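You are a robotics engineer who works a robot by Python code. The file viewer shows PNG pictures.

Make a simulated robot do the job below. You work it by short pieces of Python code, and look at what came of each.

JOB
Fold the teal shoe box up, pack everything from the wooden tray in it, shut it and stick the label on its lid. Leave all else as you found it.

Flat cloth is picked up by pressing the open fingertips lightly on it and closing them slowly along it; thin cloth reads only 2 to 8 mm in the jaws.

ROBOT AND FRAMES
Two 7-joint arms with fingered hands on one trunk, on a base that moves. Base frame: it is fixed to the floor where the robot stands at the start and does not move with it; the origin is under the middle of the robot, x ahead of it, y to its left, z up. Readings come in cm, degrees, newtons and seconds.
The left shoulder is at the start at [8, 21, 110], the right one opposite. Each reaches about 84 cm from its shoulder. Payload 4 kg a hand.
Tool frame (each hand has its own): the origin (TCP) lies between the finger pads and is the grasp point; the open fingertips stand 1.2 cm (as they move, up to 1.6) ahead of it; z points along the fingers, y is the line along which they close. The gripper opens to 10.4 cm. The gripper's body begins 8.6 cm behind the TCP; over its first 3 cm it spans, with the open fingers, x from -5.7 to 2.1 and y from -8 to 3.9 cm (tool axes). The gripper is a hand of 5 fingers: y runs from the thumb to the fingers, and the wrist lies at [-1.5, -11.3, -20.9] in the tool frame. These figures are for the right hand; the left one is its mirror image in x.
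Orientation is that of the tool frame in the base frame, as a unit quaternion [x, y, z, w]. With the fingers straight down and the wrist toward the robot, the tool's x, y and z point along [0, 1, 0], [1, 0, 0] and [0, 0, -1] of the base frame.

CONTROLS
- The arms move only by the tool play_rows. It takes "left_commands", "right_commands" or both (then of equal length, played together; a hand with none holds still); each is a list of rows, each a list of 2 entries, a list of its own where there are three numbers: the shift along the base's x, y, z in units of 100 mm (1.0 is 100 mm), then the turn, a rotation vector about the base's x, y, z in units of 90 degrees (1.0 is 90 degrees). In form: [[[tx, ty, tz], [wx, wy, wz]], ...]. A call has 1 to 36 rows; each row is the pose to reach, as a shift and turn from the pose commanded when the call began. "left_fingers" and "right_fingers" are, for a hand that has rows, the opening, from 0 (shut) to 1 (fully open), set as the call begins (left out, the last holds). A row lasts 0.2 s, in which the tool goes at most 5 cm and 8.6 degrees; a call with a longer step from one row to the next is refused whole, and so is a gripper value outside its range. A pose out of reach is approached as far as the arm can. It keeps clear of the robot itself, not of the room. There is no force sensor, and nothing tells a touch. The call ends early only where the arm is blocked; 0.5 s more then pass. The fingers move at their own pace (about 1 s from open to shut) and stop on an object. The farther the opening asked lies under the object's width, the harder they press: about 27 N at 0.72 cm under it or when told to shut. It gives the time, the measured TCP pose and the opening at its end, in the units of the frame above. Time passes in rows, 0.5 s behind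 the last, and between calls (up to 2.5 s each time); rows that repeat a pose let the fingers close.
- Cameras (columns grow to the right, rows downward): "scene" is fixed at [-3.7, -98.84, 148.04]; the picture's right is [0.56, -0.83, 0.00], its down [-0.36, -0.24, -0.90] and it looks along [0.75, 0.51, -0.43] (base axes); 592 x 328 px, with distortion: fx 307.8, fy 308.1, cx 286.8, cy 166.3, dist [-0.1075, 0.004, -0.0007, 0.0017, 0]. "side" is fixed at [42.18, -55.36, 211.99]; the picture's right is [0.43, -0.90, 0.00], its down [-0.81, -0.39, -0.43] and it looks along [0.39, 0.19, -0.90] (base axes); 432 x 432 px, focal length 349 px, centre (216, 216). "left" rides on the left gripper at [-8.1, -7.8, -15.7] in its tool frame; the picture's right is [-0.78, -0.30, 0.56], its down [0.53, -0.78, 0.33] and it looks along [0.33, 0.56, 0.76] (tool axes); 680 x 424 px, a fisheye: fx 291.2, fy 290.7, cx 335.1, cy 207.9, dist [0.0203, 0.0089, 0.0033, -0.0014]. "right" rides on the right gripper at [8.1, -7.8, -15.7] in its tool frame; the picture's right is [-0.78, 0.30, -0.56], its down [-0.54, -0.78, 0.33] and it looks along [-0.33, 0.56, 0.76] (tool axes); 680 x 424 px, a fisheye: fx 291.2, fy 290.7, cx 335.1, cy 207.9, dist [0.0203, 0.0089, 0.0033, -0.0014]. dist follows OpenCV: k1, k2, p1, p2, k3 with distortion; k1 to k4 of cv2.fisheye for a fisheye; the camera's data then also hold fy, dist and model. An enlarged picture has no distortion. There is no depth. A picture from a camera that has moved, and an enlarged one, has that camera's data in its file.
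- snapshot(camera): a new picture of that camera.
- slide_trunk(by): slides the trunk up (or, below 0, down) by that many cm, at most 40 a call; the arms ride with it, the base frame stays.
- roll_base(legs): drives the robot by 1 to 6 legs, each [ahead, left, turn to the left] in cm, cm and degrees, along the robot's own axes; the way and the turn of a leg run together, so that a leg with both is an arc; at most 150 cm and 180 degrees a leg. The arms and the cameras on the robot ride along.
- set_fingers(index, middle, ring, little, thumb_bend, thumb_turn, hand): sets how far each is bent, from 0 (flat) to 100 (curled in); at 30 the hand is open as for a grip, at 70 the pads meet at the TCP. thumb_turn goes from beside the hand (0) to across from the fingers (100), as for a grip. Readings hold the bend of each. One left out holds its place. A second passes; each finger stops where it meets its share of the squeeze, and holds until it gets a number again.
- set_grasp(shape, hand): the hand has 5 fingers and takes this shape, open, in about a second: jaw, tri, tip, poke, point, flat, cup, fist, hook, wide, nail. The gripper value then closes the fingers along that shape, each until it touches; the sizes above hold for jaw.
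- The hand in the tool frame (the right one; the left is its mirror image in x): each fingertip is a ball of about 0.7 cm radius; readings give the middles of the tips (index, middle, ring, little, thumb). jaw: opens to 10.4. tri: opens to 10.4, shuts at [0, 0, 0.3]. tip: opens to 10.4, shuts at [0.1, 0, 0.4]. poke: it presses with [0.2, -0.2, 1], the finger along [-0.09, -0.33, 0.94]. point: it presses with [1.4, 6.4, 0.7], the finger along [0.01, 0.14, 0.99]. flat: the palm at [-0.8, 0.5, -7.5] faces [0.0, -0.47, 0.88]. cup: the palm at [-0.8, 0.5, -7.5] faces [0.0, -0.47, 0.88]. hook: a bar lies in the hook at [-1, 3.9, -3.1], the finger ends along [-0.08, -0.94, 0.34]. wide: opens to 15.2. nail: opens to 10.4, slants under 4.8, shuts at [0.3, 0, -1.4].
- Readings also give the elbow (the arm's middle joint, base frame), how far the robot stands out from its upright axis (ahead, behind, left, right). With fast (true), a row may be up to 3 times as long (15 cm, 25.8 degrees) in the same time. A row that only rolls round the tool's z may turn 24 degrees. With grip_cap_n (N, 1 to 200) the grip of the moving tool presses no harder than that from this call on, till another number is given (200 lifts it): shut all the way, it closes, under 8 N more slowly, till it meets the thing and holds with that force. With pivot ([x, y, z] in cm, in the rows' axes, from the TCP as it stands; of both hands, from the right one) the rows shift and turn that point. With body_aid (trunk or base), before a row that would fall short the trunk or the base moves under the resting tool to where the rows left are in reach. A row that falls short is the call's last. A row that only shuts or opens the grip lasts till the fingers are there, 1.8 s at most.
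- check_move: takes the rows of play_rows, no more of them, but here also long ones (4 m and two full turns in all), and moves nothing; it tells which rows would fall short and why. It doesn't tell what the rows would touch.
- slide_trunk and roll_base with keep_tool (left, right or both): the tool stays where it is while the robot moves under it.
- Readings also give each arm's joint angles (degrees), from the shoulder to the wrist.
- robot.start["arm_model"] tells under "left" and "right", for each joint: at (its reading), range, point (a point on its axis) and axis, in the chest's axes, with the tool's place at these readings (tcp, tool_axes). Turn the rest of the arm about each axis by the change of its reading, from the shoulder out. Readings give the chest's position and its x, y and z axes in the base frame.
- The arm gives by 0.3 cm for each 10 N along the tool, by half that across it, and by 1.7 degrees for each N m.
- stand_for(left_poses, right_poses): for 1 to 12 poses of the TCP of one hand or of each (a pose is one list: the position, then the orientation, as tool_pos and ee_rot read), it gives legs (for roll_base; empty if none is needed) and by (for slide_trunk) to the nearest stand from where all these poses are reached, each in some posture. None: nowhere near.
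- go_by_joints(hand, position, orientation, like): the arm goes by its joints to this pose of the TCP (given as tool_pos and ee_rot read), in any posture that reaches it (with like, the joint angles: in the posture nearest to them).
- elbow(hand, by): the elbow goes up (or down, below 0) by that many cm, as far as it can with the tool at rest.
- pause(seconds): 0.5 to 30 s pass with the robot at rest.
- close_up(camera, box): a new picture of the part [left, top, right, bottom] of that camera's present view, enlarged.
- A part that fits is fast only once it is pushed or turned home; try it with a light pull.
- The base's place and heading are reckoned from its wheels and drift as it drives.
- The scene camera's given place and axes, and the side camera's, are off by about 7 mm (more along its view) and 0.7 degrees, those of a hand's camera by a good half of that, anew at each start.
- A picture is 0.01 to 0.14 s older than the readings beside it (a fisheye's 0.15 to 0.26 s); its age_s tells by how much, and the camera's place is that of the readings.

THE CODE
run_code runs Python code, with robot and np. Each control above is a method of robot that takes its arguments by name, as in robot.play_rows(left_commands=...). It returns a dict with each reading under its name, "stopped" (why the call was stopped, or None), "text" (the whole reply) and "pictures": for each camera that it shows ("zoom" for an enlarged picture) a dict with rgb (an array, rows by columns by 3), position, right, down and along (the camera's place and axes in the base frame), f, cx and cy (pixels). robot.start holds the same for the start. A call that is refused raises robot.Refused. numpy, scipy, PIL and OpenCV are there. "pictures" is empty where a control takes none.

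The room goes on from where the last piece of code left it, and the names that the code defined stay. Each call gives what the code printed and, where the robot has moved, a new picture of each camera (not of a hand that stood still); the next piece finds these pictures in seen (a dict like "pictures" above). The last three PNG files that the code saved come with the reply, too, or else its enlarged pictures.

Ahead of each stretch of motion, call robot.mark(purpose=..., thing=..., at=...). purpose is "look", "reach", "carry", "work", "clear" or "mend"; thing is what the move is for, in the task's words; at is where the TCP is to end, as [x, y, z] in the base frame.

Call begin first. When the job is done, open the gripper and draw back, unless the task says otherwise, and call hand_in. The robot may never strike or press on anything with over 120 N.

Request:
begin()

```text
The code runs in /workdir/runs/start0.
time: 0.0
left_tool_pos: [56.94, -0.43, 102.83]
left_ee_rot: [0.707, 0.707, 0.0, -0.001]
left_opening: 10.37
left_shape: jaw
left_bend: [30.0, 30.0, 30.0, 30.0, 30.0, 97.0]
left_fingertips: [[-0.63, 5.79, 0.25], [1.03, 5.91, 0.48], [2.77, 5.93, -0.09], [4.24, 5.69, -1.91], [0.01, -5.91, 0.18]]
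left_joint angles: [-25.2, 69.5, -3.9, 77.2, -13.6, -112.6, 18.6]
left_elbow: [32.99, 9.47, 97.4]
right_tool_pos: [23.12, -66.29, 97.81]
right_ee_rot: [0.707, 0.707, 0.0, -0.002]
right_opening: 10.33
right_shape: jaw
right_bend: [30.0, 30.0, 30.0, 30.0, 30.0, 97.0]
right_fingertips: [[0.65, 5.87, 0.24], [-1.06, 5.82, 0.42], [-2.83, 5.9, 0.05], [-4.23, 5.69, -1.9], [0.0, -5.93, 0.19]]
right_joint angles: [99.1, 69.6, -24.3, 67.9, 67.8, -111.2, -48.7]
right_elbow: [2.95, -47.91, 97.97]
trunk travel left (down, up): [-47.5, 36.5]
robot x, y, heading: [-0.02, 0.14, 0.0]
stands out: [64.5, 27.0, 29.4, 72.8]
chest position: [0.18, -0.14, 109.98]
chest axes: [[1.0, 0.0, -0.0019], [0.0, 1.0, 0.0021], [0.0019, -0.0021, 1.0]]
at 0 s; pictures: scene, right, left, side
```

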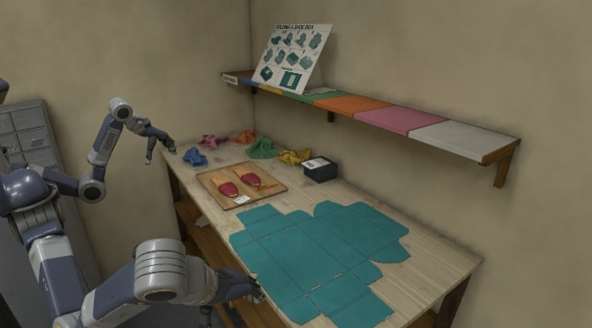

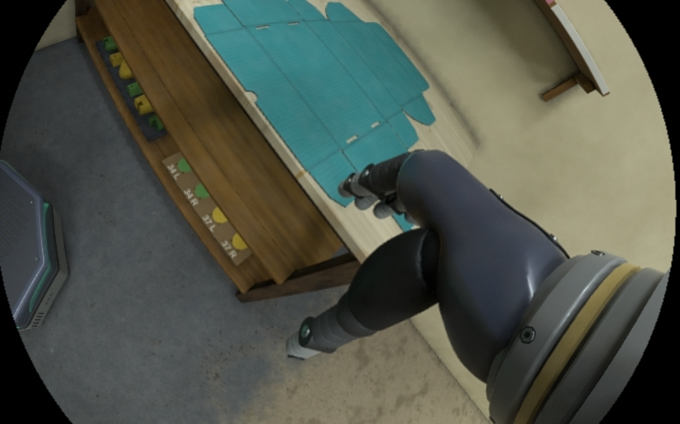

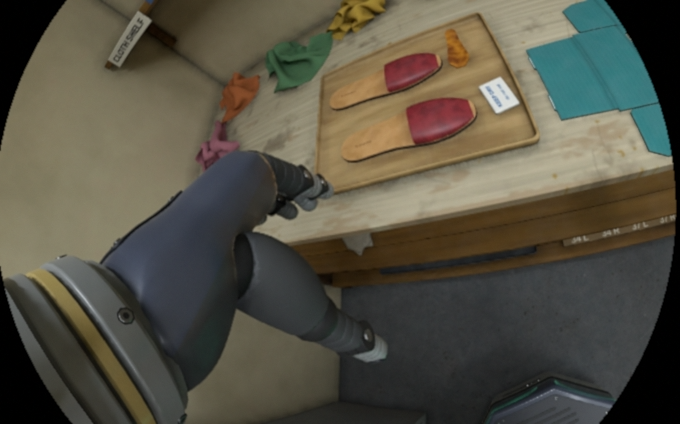

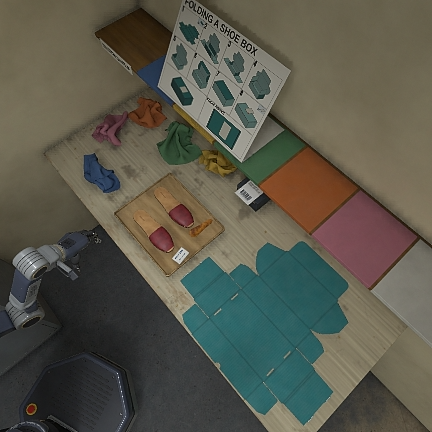

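```python
from PIL import Image
import cv2
def save(p,name,scale=1):
    im=Image.fromarray(np.asarray(p['rgb']).astype(np.uint8))
    if scale!=1: im=im.resize((int(im.width*scale),int(im.height*scale)),Image.LANCZOS)
    im.save(name)
r=robot.close_up(camera='side',box=[150,0,300,165]); z1=r['pictures']['zoom']; print(r['text']); print({k:v for k,v in z1.items() if k!='rgb'}, z1['rgb'].shape)
save(z1,'z1.png',2)
r=robot.close_up(camera='scene',box=[245,18,340,100]); z2=r['pictures']['zoom']; save(z2,'z2.png',2)
r=robot.close_up(camera='side',box=[160,230,360,430]); z3=r['pictures']['zoom']; save(z3,'z3.png',2)
print(robot.start.keys())
print(robot.start['arm_model'])
```

```text
2.62 times; it has an f, cx and cy of its own
{'position': array([ 42.18, -55.36, 211.99]), 'right': array([ 0.4333, -0.9013,  0.    ]), 'down': array([-0.8126, -0.3907, -0.4325]), 'along': array([ 0.3898,  0.1874, -0.9016]), 'f': 914.4, 'cx': 192.4, 'cy': 565.5, 'age_s': 0.047} (432, 432, 3)
dict_keys(['stopped', 'text', 'time', 'left_tool_pos', 'left_ee_rot', 'left_opening', 'left_shape', 'left_bend', 'left_fingertips', 'left_joint angles', 'left_elbow', 'right_tool_pos', 'right_ee_rot', 'right_opening', 'right_shape', 'right_bend', 'right_fingertips', 'right_joint angles', 'right_elbow', 'trunk travel left (down, up)', 'robot x, y, heading', 'stands out', 'chest position', 'chest axes', 'pictures', 'arm_model'])
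{'left': {'at': [-25.25, 69.49, -3.93, 77.22, -13.63, -112.58, 18.64], 'range': [[-107.0, 107.0], [-66.0, 124.0], [-147.0, 147.0], [2.0, 147.0], [-164.0, 164.0], [-115.0, 115.0], [-172.0, 172.0]], 'point': [[7.77, 21.24, 6.98], [7.79, 21.23, -0.02], [15.42, 17.63, -3.15], [32.65, 9.64, -12.33], [35.59, 7.52, -3.22], [45.09, 1.56, 13.82], [49.32, 1.54, 8.24]], 'axis': [[-0.0019, 0.0021, 1.0], [-0.4265, -0.9045, 0.0011], [-0.8478, 0.4002, 0.3479], [-0.4471, -0.8922, -0.0632], [-0.4656, 0.2924, -0.8353], [-0.2545, -0.9482, -0.1901], [-0.6039, 0.0023, 0.7971]], 'slides': [False, False, False, False, False, False, False], 'tcp': [56.49, -0.01, -7.06], 'tool_axes': [[-0.0003, 1.0, -0.0031], [1.0, 0.0003, 0.0026], [0.0026, -0.0031, -1.0]]}, 'right': {'at': [99.13, 69.58, -24.25, 67.87, 67.83, -111.21, -48.71], 'range': [[-107.0, 107.0], [-66.0, 124.0], [-147.0, 147.0], [2.0, 147.0], [-164.0, 164.0], [-115.0, 115.0], [-172.0, 172.0]], 'point': [[7.77, -20.76, 7.07], [7.79, -20.77, 0.07], [6.45, -29.11, -3.06], [2.64, -47.8, -12.06], [5.79, -53.07, -4.42], [11.33, -67.32, 9.09], [15.56, -67.34, 3.51]], 'axis': [[0.0019, -0.0021, -1.0], [-0.9873, 0.1587, -0.0022], [-0.148, -0.926, -0.3472], [-0.9237, 0.004, 0.3832], [0.2717, -0.6984, 0.6621], [-0.5989, -0.6612, -0.4518], [0.6041, -0.0026, -0.7969]], 'slides': [False, False, False, False, False, False, False], 'tcp': [22.74, -65.89, -11.8], 'tool_axes': [[0.0001, 1.0, -0.0032], [1.0, 0.0, 0.0028], [0.0028, -0.0032, -1.0]]}}
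at 0 s; pictures: z1.png, z2.png, z3.png
```

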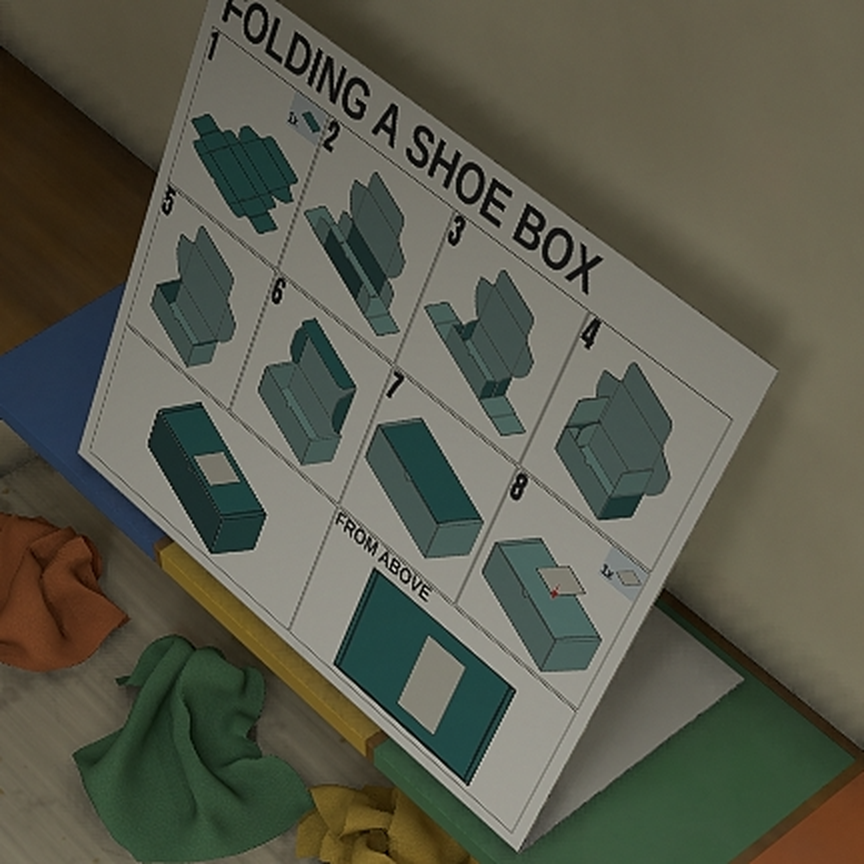

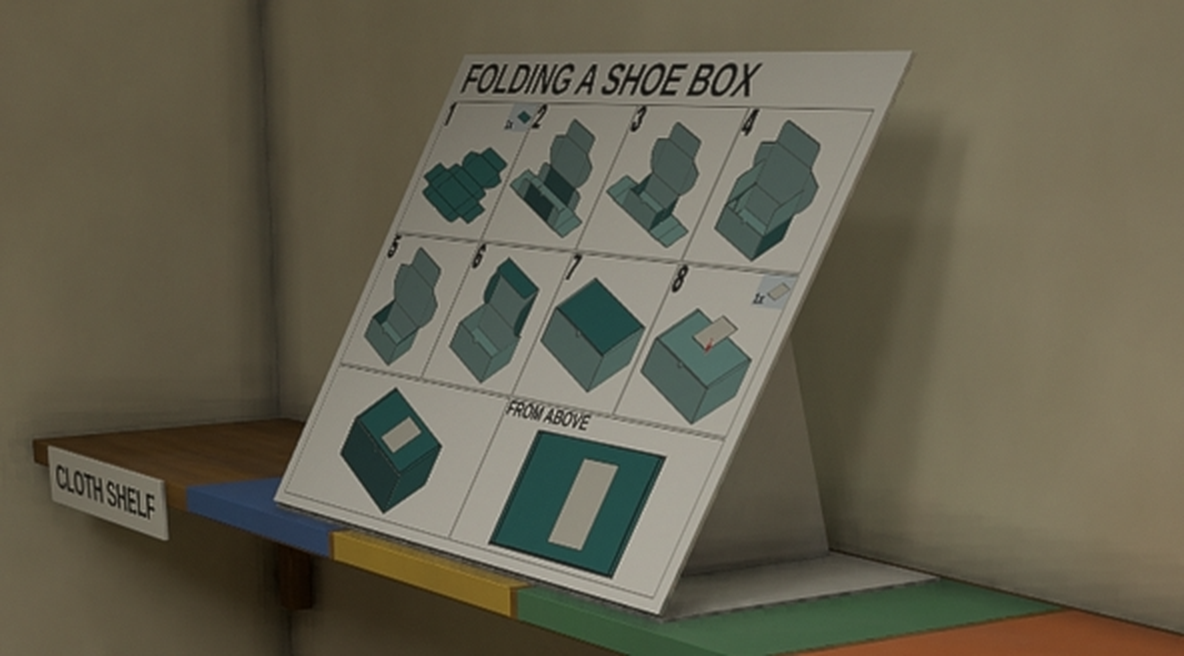

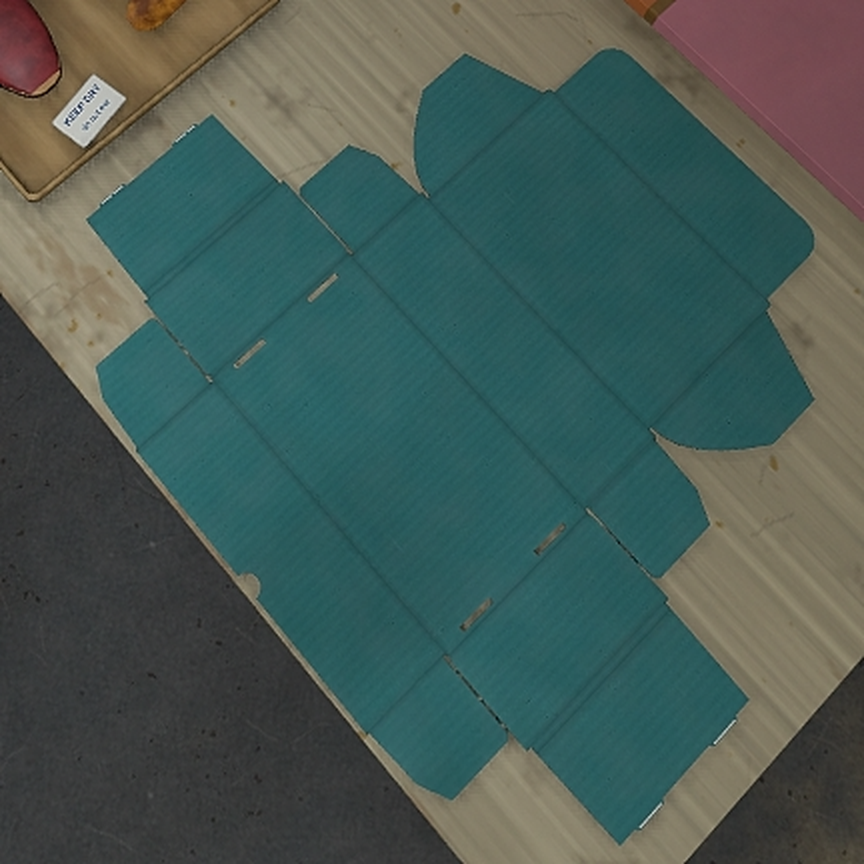

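```python
def proj(p,P):
    P=np.atleast_2d(P).astype(float)-np.array(p['position'])
    x=P@np.array(p['right']); y=P@np.array(p['down']); z=P@np.array(p['along'])
    f=p['f']; fy=p.get('fy',f)
    a=x/z; b=y/z
    if p.get('dist') is not None:
        d=p['dist']
        if 'fish' in str(p.get('model','')):
            r=np.hypot(x,y); th=np.arctan2(r,z); thd=th*(1+d[0]*th**2+d[1]*th**4+d[2]*th**6+d[3]*th**8)
            a=thd*x/np.maximum(r,1e-9); b=thd*y/np.maximum(r,1e-9)
        else:
            r2=a*a+b*b; k=1+d[0]*r2+d[1]*r2**2+d[4]*r2**3
            a,b=a*k+2*d[2]*a*b+d[3]*(r2+2*a*a), b*k+d[2]*(r2+2*b*b)+2*d[3]*a*b
    return np.stack([f*a+p['cx'],fy*b+p['cy']],-1)
def ray(p,uv):
    uv=np.atleast_2d(uv).astype(float); f=p['f']; fy=p.get('fy',f)
    K=np.array([[f,0,p['cx']],[0,fy,p['cy']],[0,0,1.]])
    if p.get('dist') is not None:
        if 'fish' in str(p.get('model','')):
            d=p['dist']; a=(uv[:,0]-p['cx'])/f; b=(uv[:,1]-p['cy'])/fy; thd=np.hypot(a,b); th=thd.copy()
            for i in range(20): th=thd/(1+d[0]*th**2+d[1]*th**4+d[2]*th**6+d[3]*th**8)
            s=np.sin(th)/np.maximum(thd,1e-9); n=np.stack([a*s,b*s,np.cos(th)],-1)
        else:
            n=cv2.undistortPoints(uv[:,None],K,np.array(p['dist']))[:,0]; n=np.c_[n,np.ones(len(n))]
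    else:
        n=np.c_[(uv[:,0]-p['cx'])/f,(uv[:,1]-p['cy'])/fy,np.ones(len(uv))]
    D=n@np.array([p['right'],p['down'],p['along']]); return D/np.linalg.norm(D,axis=1,keepdims=True)
def onz(p,uv,z):
    D=ray(p,uv); o=np.array(p['position']); return o+D*((z-o[2])/D[:,2])[:,None]
def tri(*pairs):
    A=np.zeros((3,3)); b=np.zeros(3); L=[]
    for p,uv in pairs:
        d=ray(p,uv)[0]; o=np.array(p['position']); M=np.eye(3)-np.outer(d,d); A+=M; b+=M@o; L.append((M,o))
    X=np.linalg.solve(A,b); return X,[round(float(np.linalg.norm(M@(X-o))),2) for M,o in L]
for c,p in robot.start['pictures'].items(): print(c,{k:v for k,v in p.items() if k!='rgb'})
# poster rectification from side cam
ims=[]
def rect(z,quad,W,H):
    M=cv2.getPerspectiveTransform(np.float32(quad),np.float32([[0,0],[W,0],[W,H],[0,H]])); return M
# poster corners in z1 (2x) : TL approx off-image; use grid corners
def zoom2full(z,uv,cam):
    D=ray(z,uv); return proj(cam,np.array(z['position'])+100*D)
side0=robot.start['pictures']['side']
q=zoom2full(z1,np.array([[213,28],[733,418],[515,835],[91,452]])/2,side0); print(q)
W,H=1600,1280
M=cv2.getPerspectiveTransform(np.float32([[0,0],[W,0],[W,H],[0,H]]),np.float32(q))
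out=np.zeros((H,W,3),np.uint8)
uu,vv=np.meshgrid(np.arange(W),np.arange(H)); pts=cv2.perspectiveTransform(np.float32(np.stack([uu,vv],-1)),M)
D=ray(side0,pts.reshape(-1,2))*100+side0['position']
for box in [[160,0,232,72],[225,35,297,107],[155,50,227,122],[205,90,277,162],[190,20,262,92],[190,60,262,132]]:
    z=robot.close_up(camera='side',box=box)['pictures']['zoom']
    uv=proj(z,D).reshape(H,W,2).astype(np.float32)
    im=cv2.remap(np.asarray(z['rgb']).astype(np.uint8),uv[...,0],uv[...,1],cv2.INTER_CUBIC)
    m=(uv[...,0]>2)&(uv[...,0]<429)&(uv[...,1]>2)&(uv[...,1]<429); out[m]=im[m]
Image.fromarray(np.clip(out*1.7,0,255).astype(np.uint8)).save('poster.png')
```

```text
scene {'position': array([ -3.7 , -98.84, 148.04]), 'right': array([ 0.5628, -0.8266,  0.    ]), 'down': array([-0.3572, -0.2432, -0.9018]), 'along': array([ 0.7454,  0.5076, -0.4321]), 'f': 307.8, 'cx': 286.8, 'cy': 166.3, 'fy': 308.1, 'dist': array([-0.1075,  0.004 , -0.0007,  0.0017,  0.    ]), 'model': 'radial', 'age_s': 0.054}
right {'position': array([ 15.41, -58.3 , 113.56]), 'right': array([ 0.2962, -0.7773,  0.555 ]), 'down': array([-0.7768, -0.5342, -0.3335]), 'along': array([ 0.5558, -0.3324, -0.762 ]), 'f': 291.2, 'cx': 335.1, 'cy': 207.9, 'fy': 290.7, 'dist': array([ 0.0203,  0.0089,  0.0033, -0.0014]), 'model': 'fisheye', 'age_s': 0.229}
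left {'position': array([ 49.12,  -8.55, 118.43]), 'right': array([-0.2961, -0.7752, -0.5579]), 'down': array([-0.7768,  0.5355, -0.3316]), 'along': array([ 0.5558,  0.3352, -0.7608]), 'f': 291.2, 'cx': 335.1, 'cy': 207.9, 'fy': 290.7, 'dist': array([ 0.0203,  0.0089,  0.0033, -0.0014]), 'model': 'fisheye', 'age_s': 0.233}
side {'position': array([ 42.18, -55.36, 211.99]), 'right': array([ 0.4333, -0.9013,  0.    ]), 'down': array([-0.8126, -0.3907, -0.4325]), 'along': array([ 0.3898,  0.1874, -0.9016]), 'f': 349.3, 'cx': 216.0, 'cy': 216.0, 'age_s': 0.047}
[[183.17282638   5.30432332]
 [282.50869049  79.80150952]
 [240.86834018 159.45169582]
 [159.87064715  86.29131044]]
at 0 s; pictures: poster.png
```

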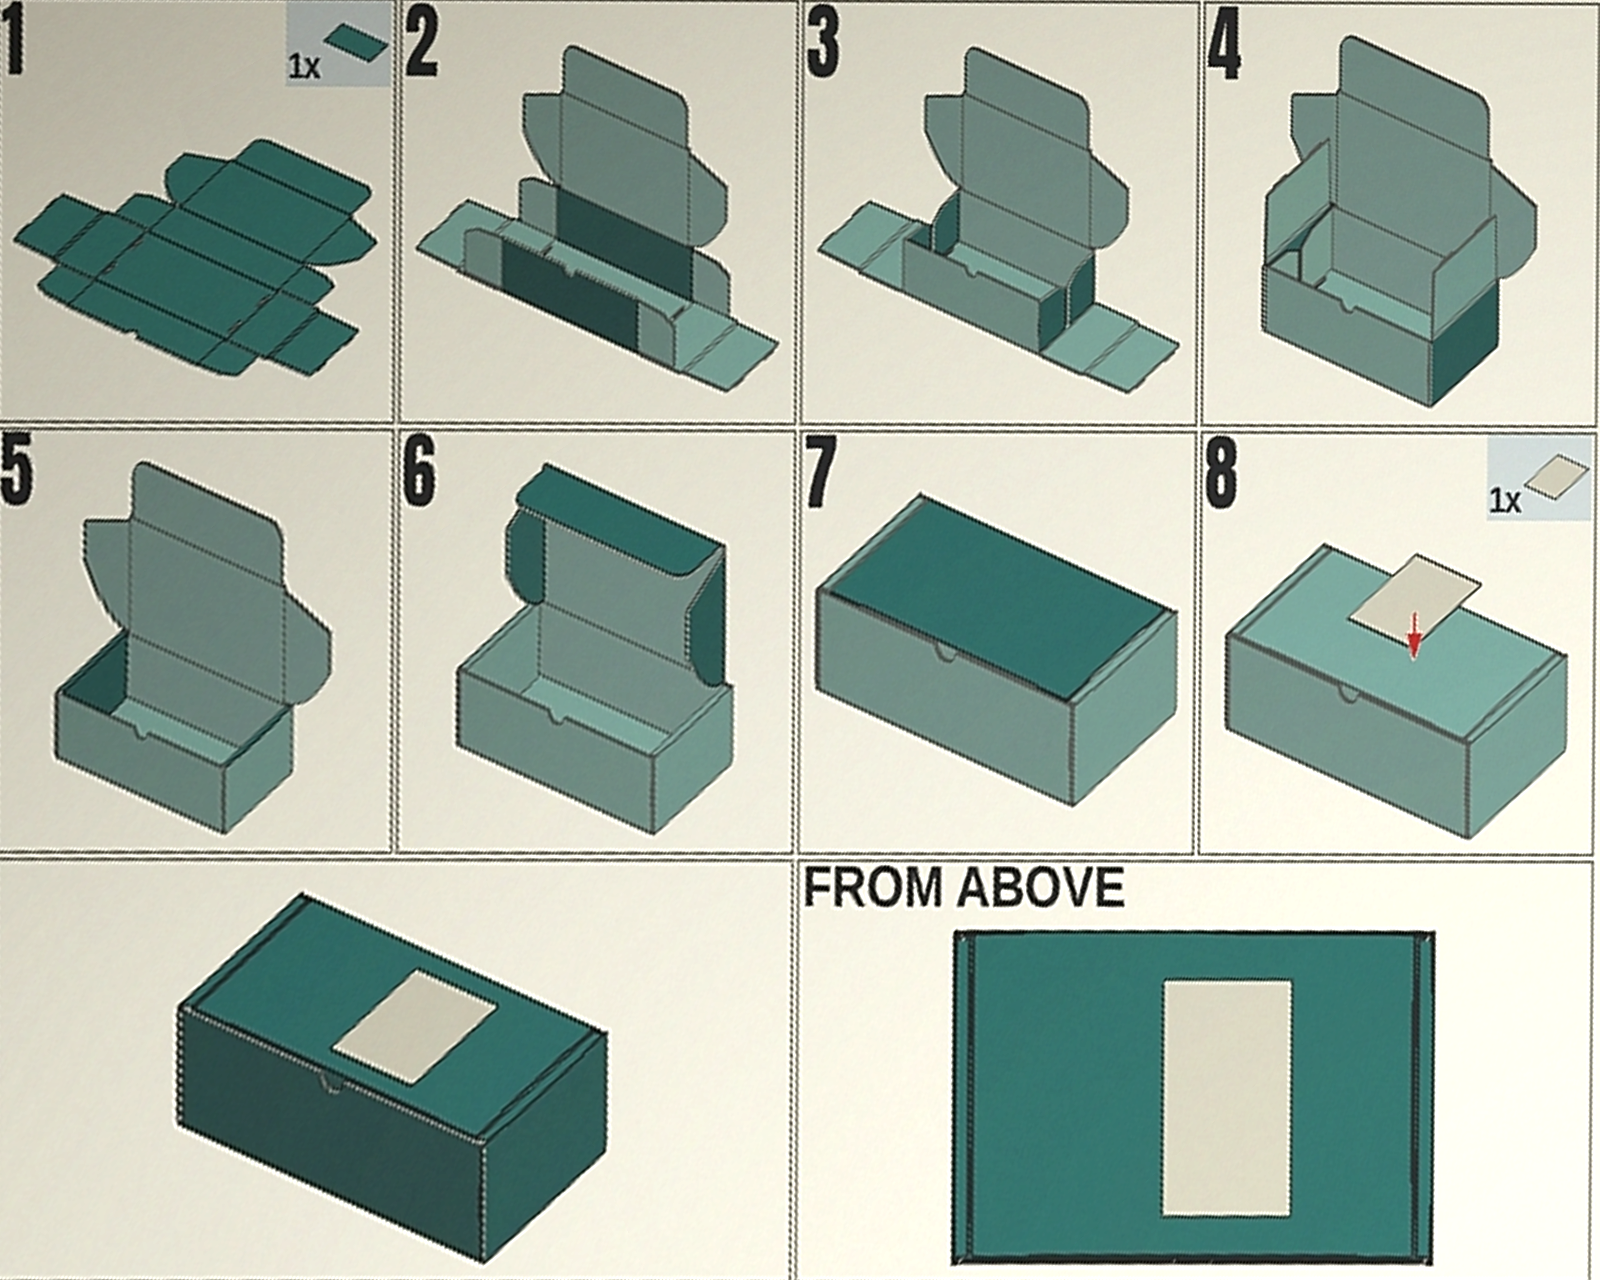

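```python
r=robot.close_up(camera='scene',box=[220,190,420,328]); s1=r['pictures']['zoom']; save(s1,'a.png',2)
r=robot.close_up(camera='side',box=[110,165,230,285]); s2=r['pictures']['zoom']; save(s2,'b.png',2)
r=robot.close_up(camera='scene',box=[190,140,350,220]); s3=r['pictures']['zoom']; save(s3,'c.png',2)
```

```text
at 0 s; pictures: a.png, b.png, c.png
```

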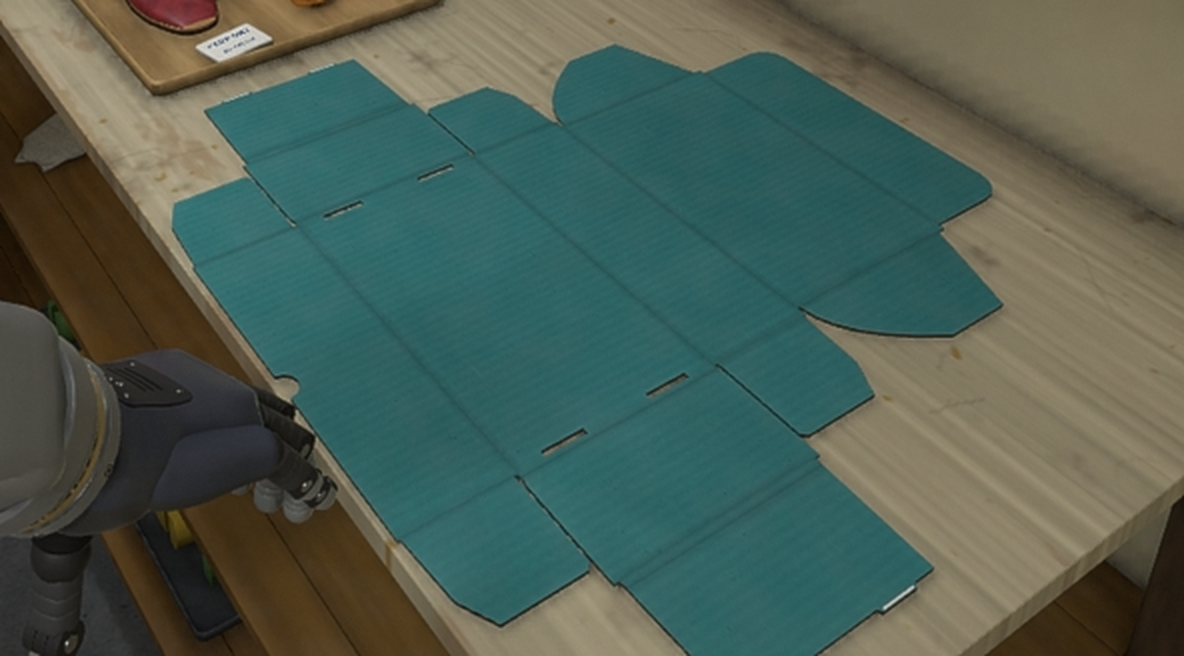

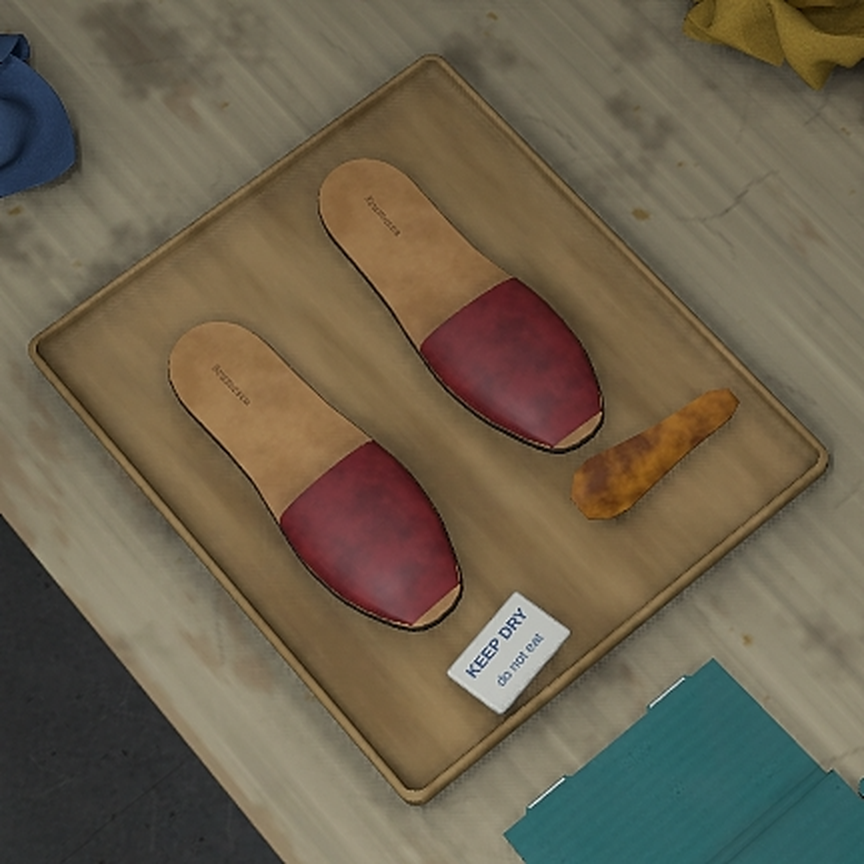

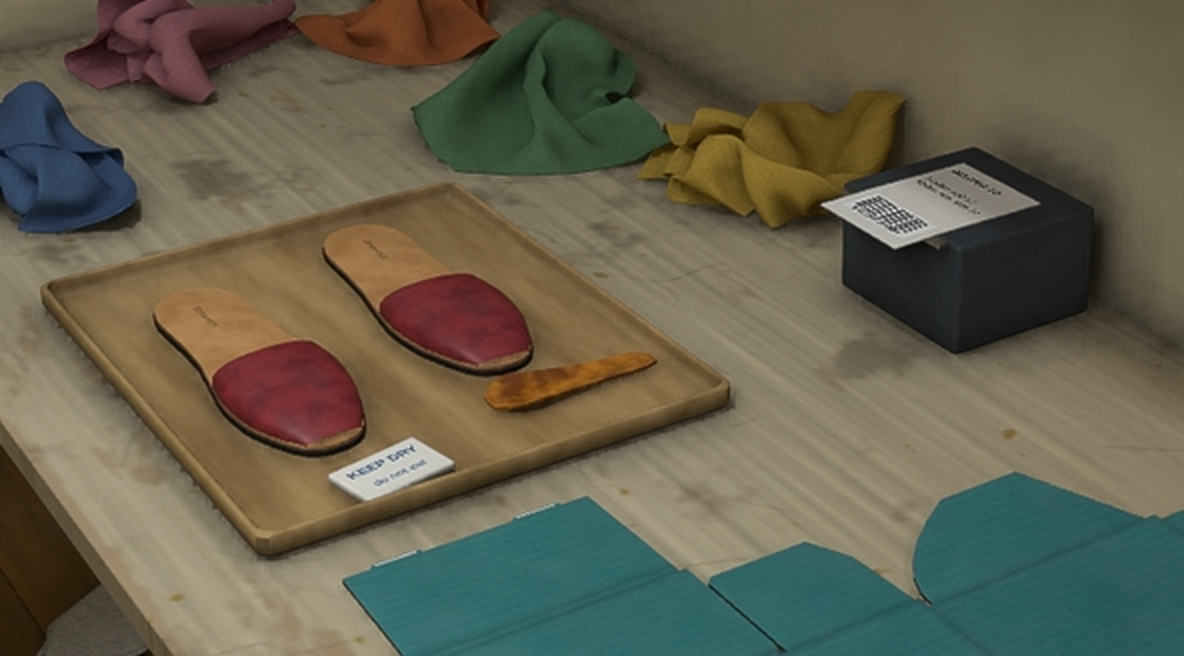

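```python
pairs={'slotA':((322,288),(435,173)),'slotB':((250,354),(343,210)),'slotC':((550,540),(667,385)),'slotD':((476,614),(564,441)),
'innerL_far':((212,115),(353,60)),'innerL_near':((87,219),(205,110)),'innerR_far':((748,700),(934,570)),'dustR':((814,399),(1003,305)),'dustL':((465,54),(615,45)),'earFR':((452,799),(500,626)),'earBR':((709,523),(874,396))}
for k,(a,b) in pairs.items():
    print(k,tri((z3,np.array(a)/2),(s1,np.array(b)/2)))
L0=robot.start['pictures']['left'];R0=robot.start['pictures']['right']
print(tri((z3,np.array((212,115))/2),(L0,(527,52))),tri((z3,np.array((87,219))/2),(L0,(560,120))))
print(tri((z3,np.array((476,614))/2),(R0,(352,139))),tri((z3,np.array((550,540))/2),(R0,(375,125))))
```

```text
slotA (array([ 71.5635259 , -48.39060286,  79.64559947]), [0.57, 0.57])
slotB (array([ 63.67656411, -45.13521879,  79.64852201]), [0.61, 0.61])
slotC (array([ 61.0452247 , -73.76950978,  79.82322706]), [0.36, 0.36])
slotD (array([ 53.29091498, -70.40039047,  79.66609283]), [0.38, 0.38])
innerL_far (array([ 81.61797593, -32.56807689,  79.46979206]), [0.71, 0.71])
innerL_near (array([ 67.96604407, -26.81501628,  79.45650262]), [0.73, 0.73])
innerR_far (array([ 56.98790869, -92.14376903,  79.49672416]), [0.12, 0.12])
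dustR (array([ 81.30266632, -90.08094486,  79.75603056]), [0.26, 0.26])
dustL (array([ 97.37200783, -51.36336876,  79.58769445]), [0.63, 0.63])
earFR (array([ 40.46812916, -73.62686605,  79.20246268]), [0.39, 0.39])
earBR (array([ 68.05335288, -85.20536891,  79.48665543]), [0.25, 0.25])
(array([ 80.74636476, -33.8911955 ,  81.64321635]), [0.77, 0.77]) (array([ 67.30970169, -28.11294446,  81.82252544]), [0.73, 0.73])
(array([ 53.35745402, -70.62882847,  81.22433029]), [0.1, 0.1]) (array([ 61.01886847, -73.95041984,  81.26452556]), [0.08, 0.08])
at 0 s; pictures: none, as the robot has not moved
```

```python
def topview(cam,z,c,ang,w,h,res=12,zoom=None,name=None,gain=1.5,grid=5):
    # view with 'up' = direction ang (deg) ; c centre
    u=np.array([np.cos(np.radians(ang)),np.sin(np.radians(ang)),0]); v=np.array([u[1],-u[0],0]) # v = right
    W,H=int(w*res),int(h*res)
    jj,ii=np.meshgrid(np.arange(W),np.arange(H))
    P=np.array([c[0],c[1],z])+((jj-W/2)/res)[...,None]*v+((H/2-ii)/res)[...,None]*u
    out=np.zeros((H,W,3),np.uint8)
    for p in cam:
        uv=proj(p,P.reshape(-1,3)).reshape(H,W,2).astype(np.float32)
        rgb=np.asarray(p['rgb']).astype(np.uint8)
        im=cv2.remap(rgb,uv[...,0],uv[...,1],cv2.INTER_CUBIC)
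        m=(uv[...,0]>1)&(uv[...,0]<rgb.shape[1]-2)&(uv[...,1]>1)&(uv[...,1]<rgb.shape[0]-2); out[m]=im[m]
    out=np.clip(out*gain,0,255).astype(np.uint8)
    if grid:
        for a in np.arange(-100,101,grid):
            x=int(W/2+a*res); y=int(H/2-a*res)
            if 0<=x<W: cv2.line(out,(x,0),(x,10),(255,255,0),1); cv2.putText(out,str(-a),(x-8,22),0,0.4,(255,255,0),1)
            if 0<=y<H: cv2.line(out,(0,y),(10,y),(255,255,0),1); cv2.putText(out,str(a),(12,y+4),0,0.4,(255,255,0),1)
        for a in np.arange(-100,101,grid):
            for b in np.arange(-100,101,grid):
                x=int(W/2+a*res); y=int(H/2-b*res)
                if 0<=x<W and 0<=y<H: cv2.circle(out,(x,y),1,(255,255,0),-1)
    if name: Image.fromarray(out).save(name)
    return out
tiles=[side0]
for x in range(150,390,60):
    for y in range(220,420,60):
        tiles.append(robot.close_up(camera='side',box=[x,min(y,360),x+72,min(y,360)+72])['pictures']['zoom'])
tiles0=tiles
topview(tiles,80.3,(62.4,-59.4),-22.7,100,80,res=15,name='a.png');
topview([side0,s2]+tiles[1:],80.3,(70,-30),0,200,130,res=8,name='b.png',grid=10);
```

```text
at 0 s; pictures: a.png, b.png
```

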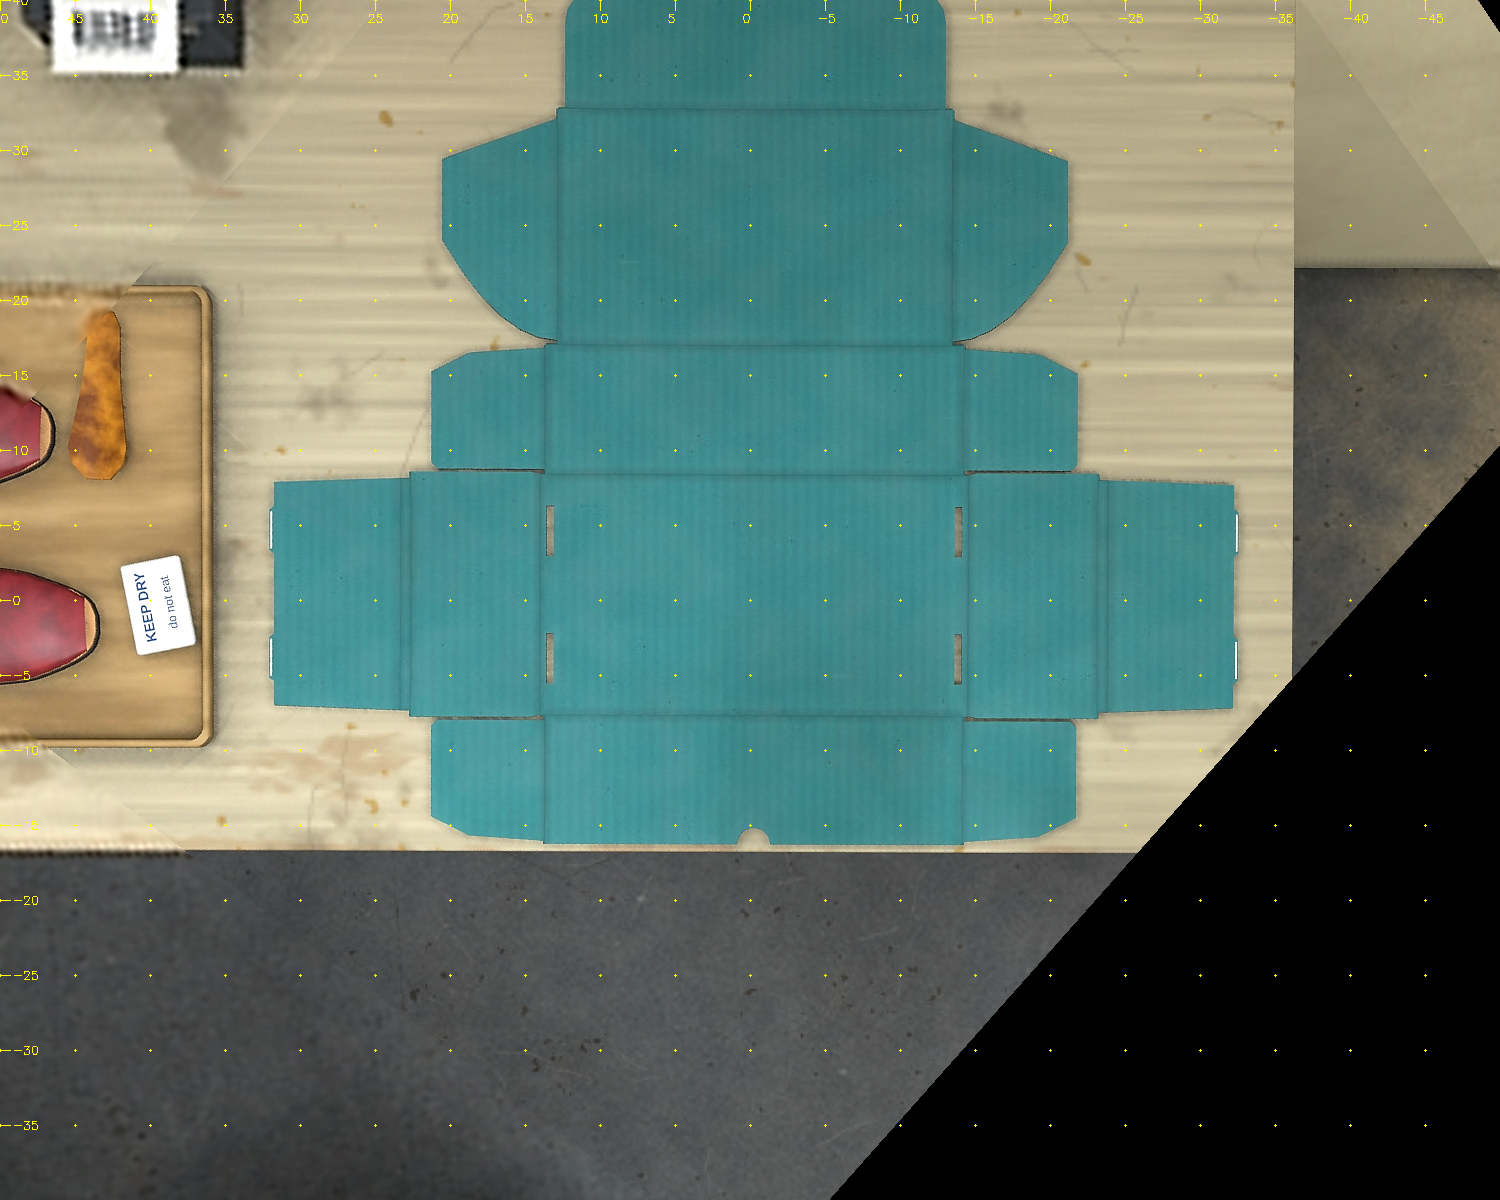

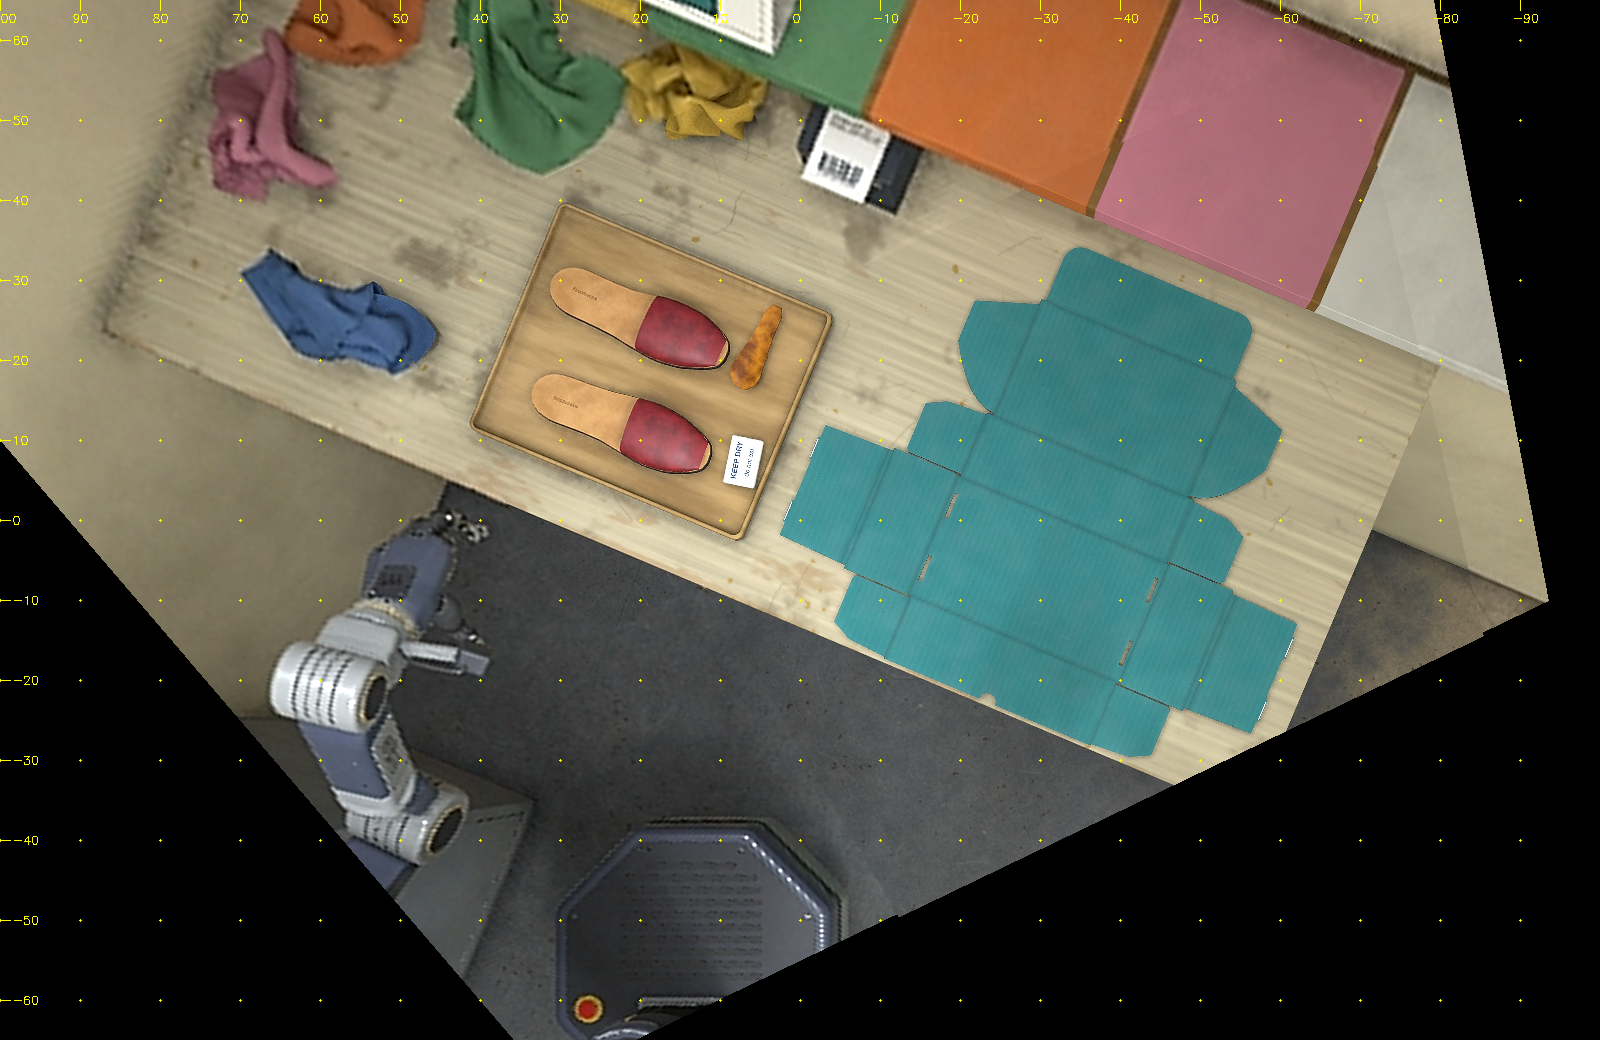

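```python
import time
def cu(cam,box,name,s=2,gain=1.4):
    z=robot.close_up(camera=cam,box=[int(b) for b in box])['pictures']['zoom']
    im=Image.fromarray(np.clip(np.asarray(z['rgb'])*gain,0,255).astype(np.uint8)); im=im.resize((int(im.width*s),int(im.height*s)),Image.LANCZOS); im.save(name); return z
za=cu('scene',[280,274,378,328],'a.png')
zb=cu('scene',[90,90,200,180],'b.png')
zc=cu('right',[270,130,460,370],'c.png')
```

```text
at 0 s; pictures: a.png, b.png, c.png
```

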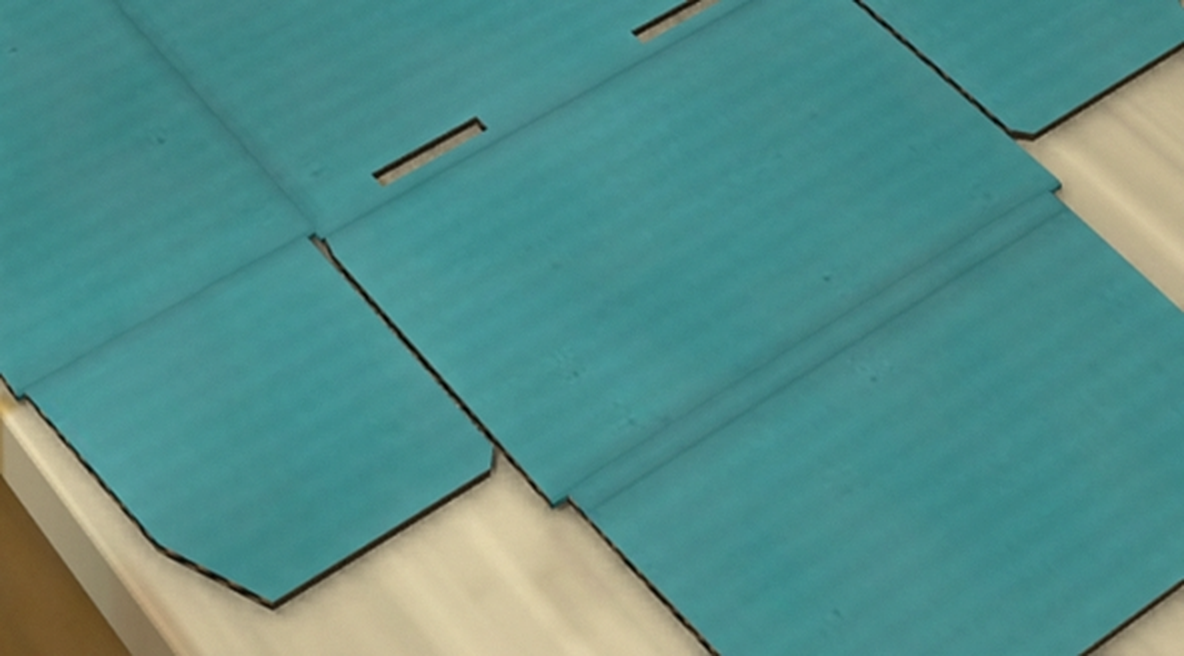

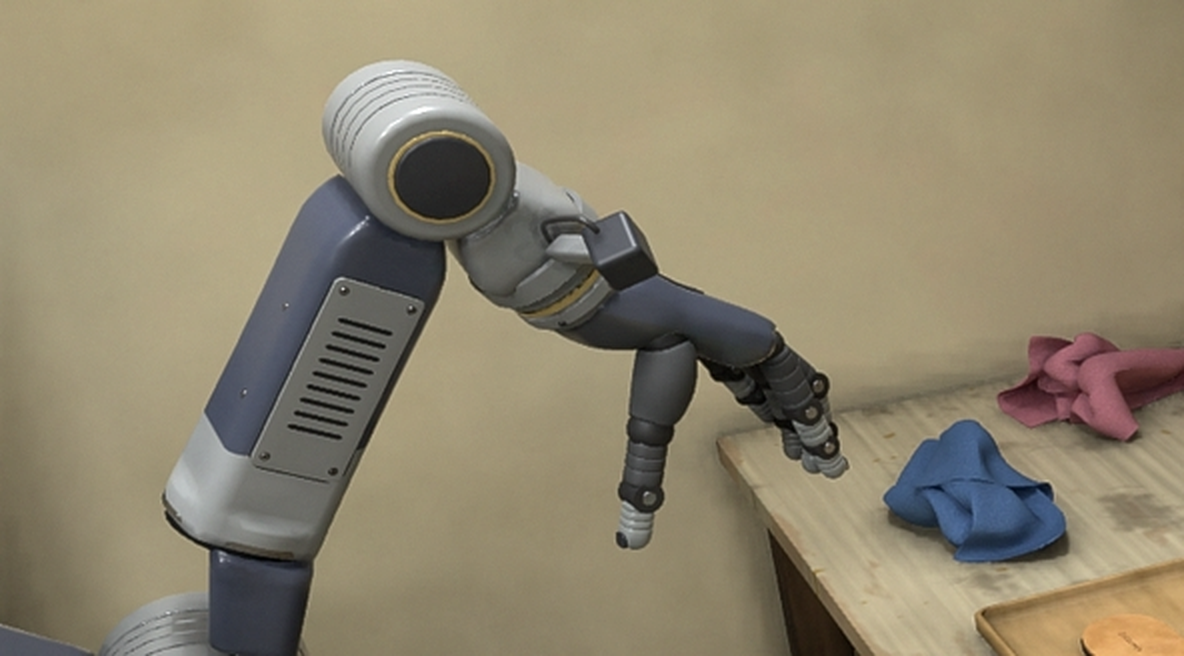

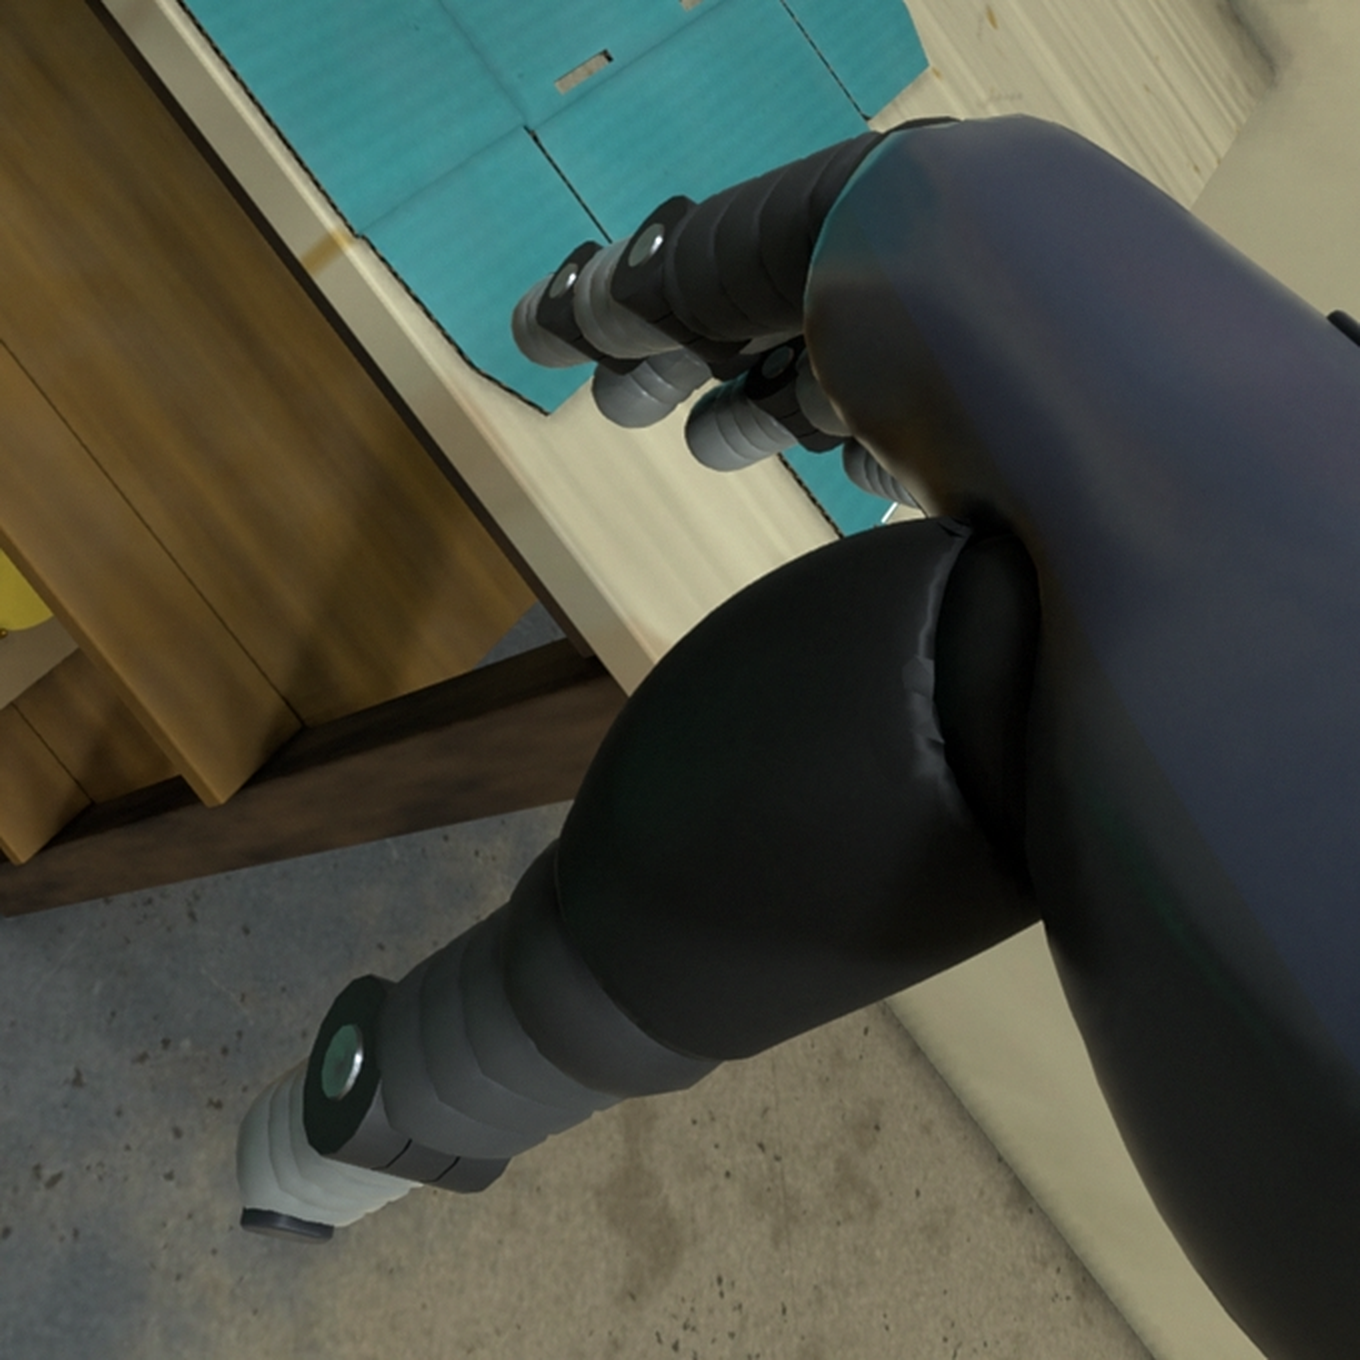

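```python
from scipy.spatial.transform import Rotation as Rot, Slerp
HEAD=-22.8
TO=np.array([62.4,-59.4,0.]); RT=Rot.from_euler('z',HEAD,degrees=True)
def toT(P): return RT.inv().apply(np.asarray(P,float)-TO)
def toB(P): return RT.apply(np.asarray(P,float))+TO
np.set_printoptions(precision=2,suppress=True,linewidth=160)
scene0=robot.start['pictures']['scene']
# wall shelf: front edge at orange/pink, pink/white
for a,b in [((311,233),(354,114)),((369,290),(408,133)),((141,7),(253,68))]:
    X,e=tri((side0,a),(scene0,b)); print('shelf',toT(X),e)
za=cu('scene',[150,170,290,328],'a.png',2,2)
zb=cu('right',[0,0,400,330],'b.png',1.2,1.6)
zc=cu('side',[0,320,150,432],'c.png',2,2)
```

```text
shelf [ 25.24   7.   120.63] [0.26, 0.26]
shelf [ 24.71 -14.19 120.55] [0.02, 0.02]
shelf [ 47.53 119.88 120.64] [1.03, 1.03]
at 0 s; pictures: a.png, b.png, c.png
```

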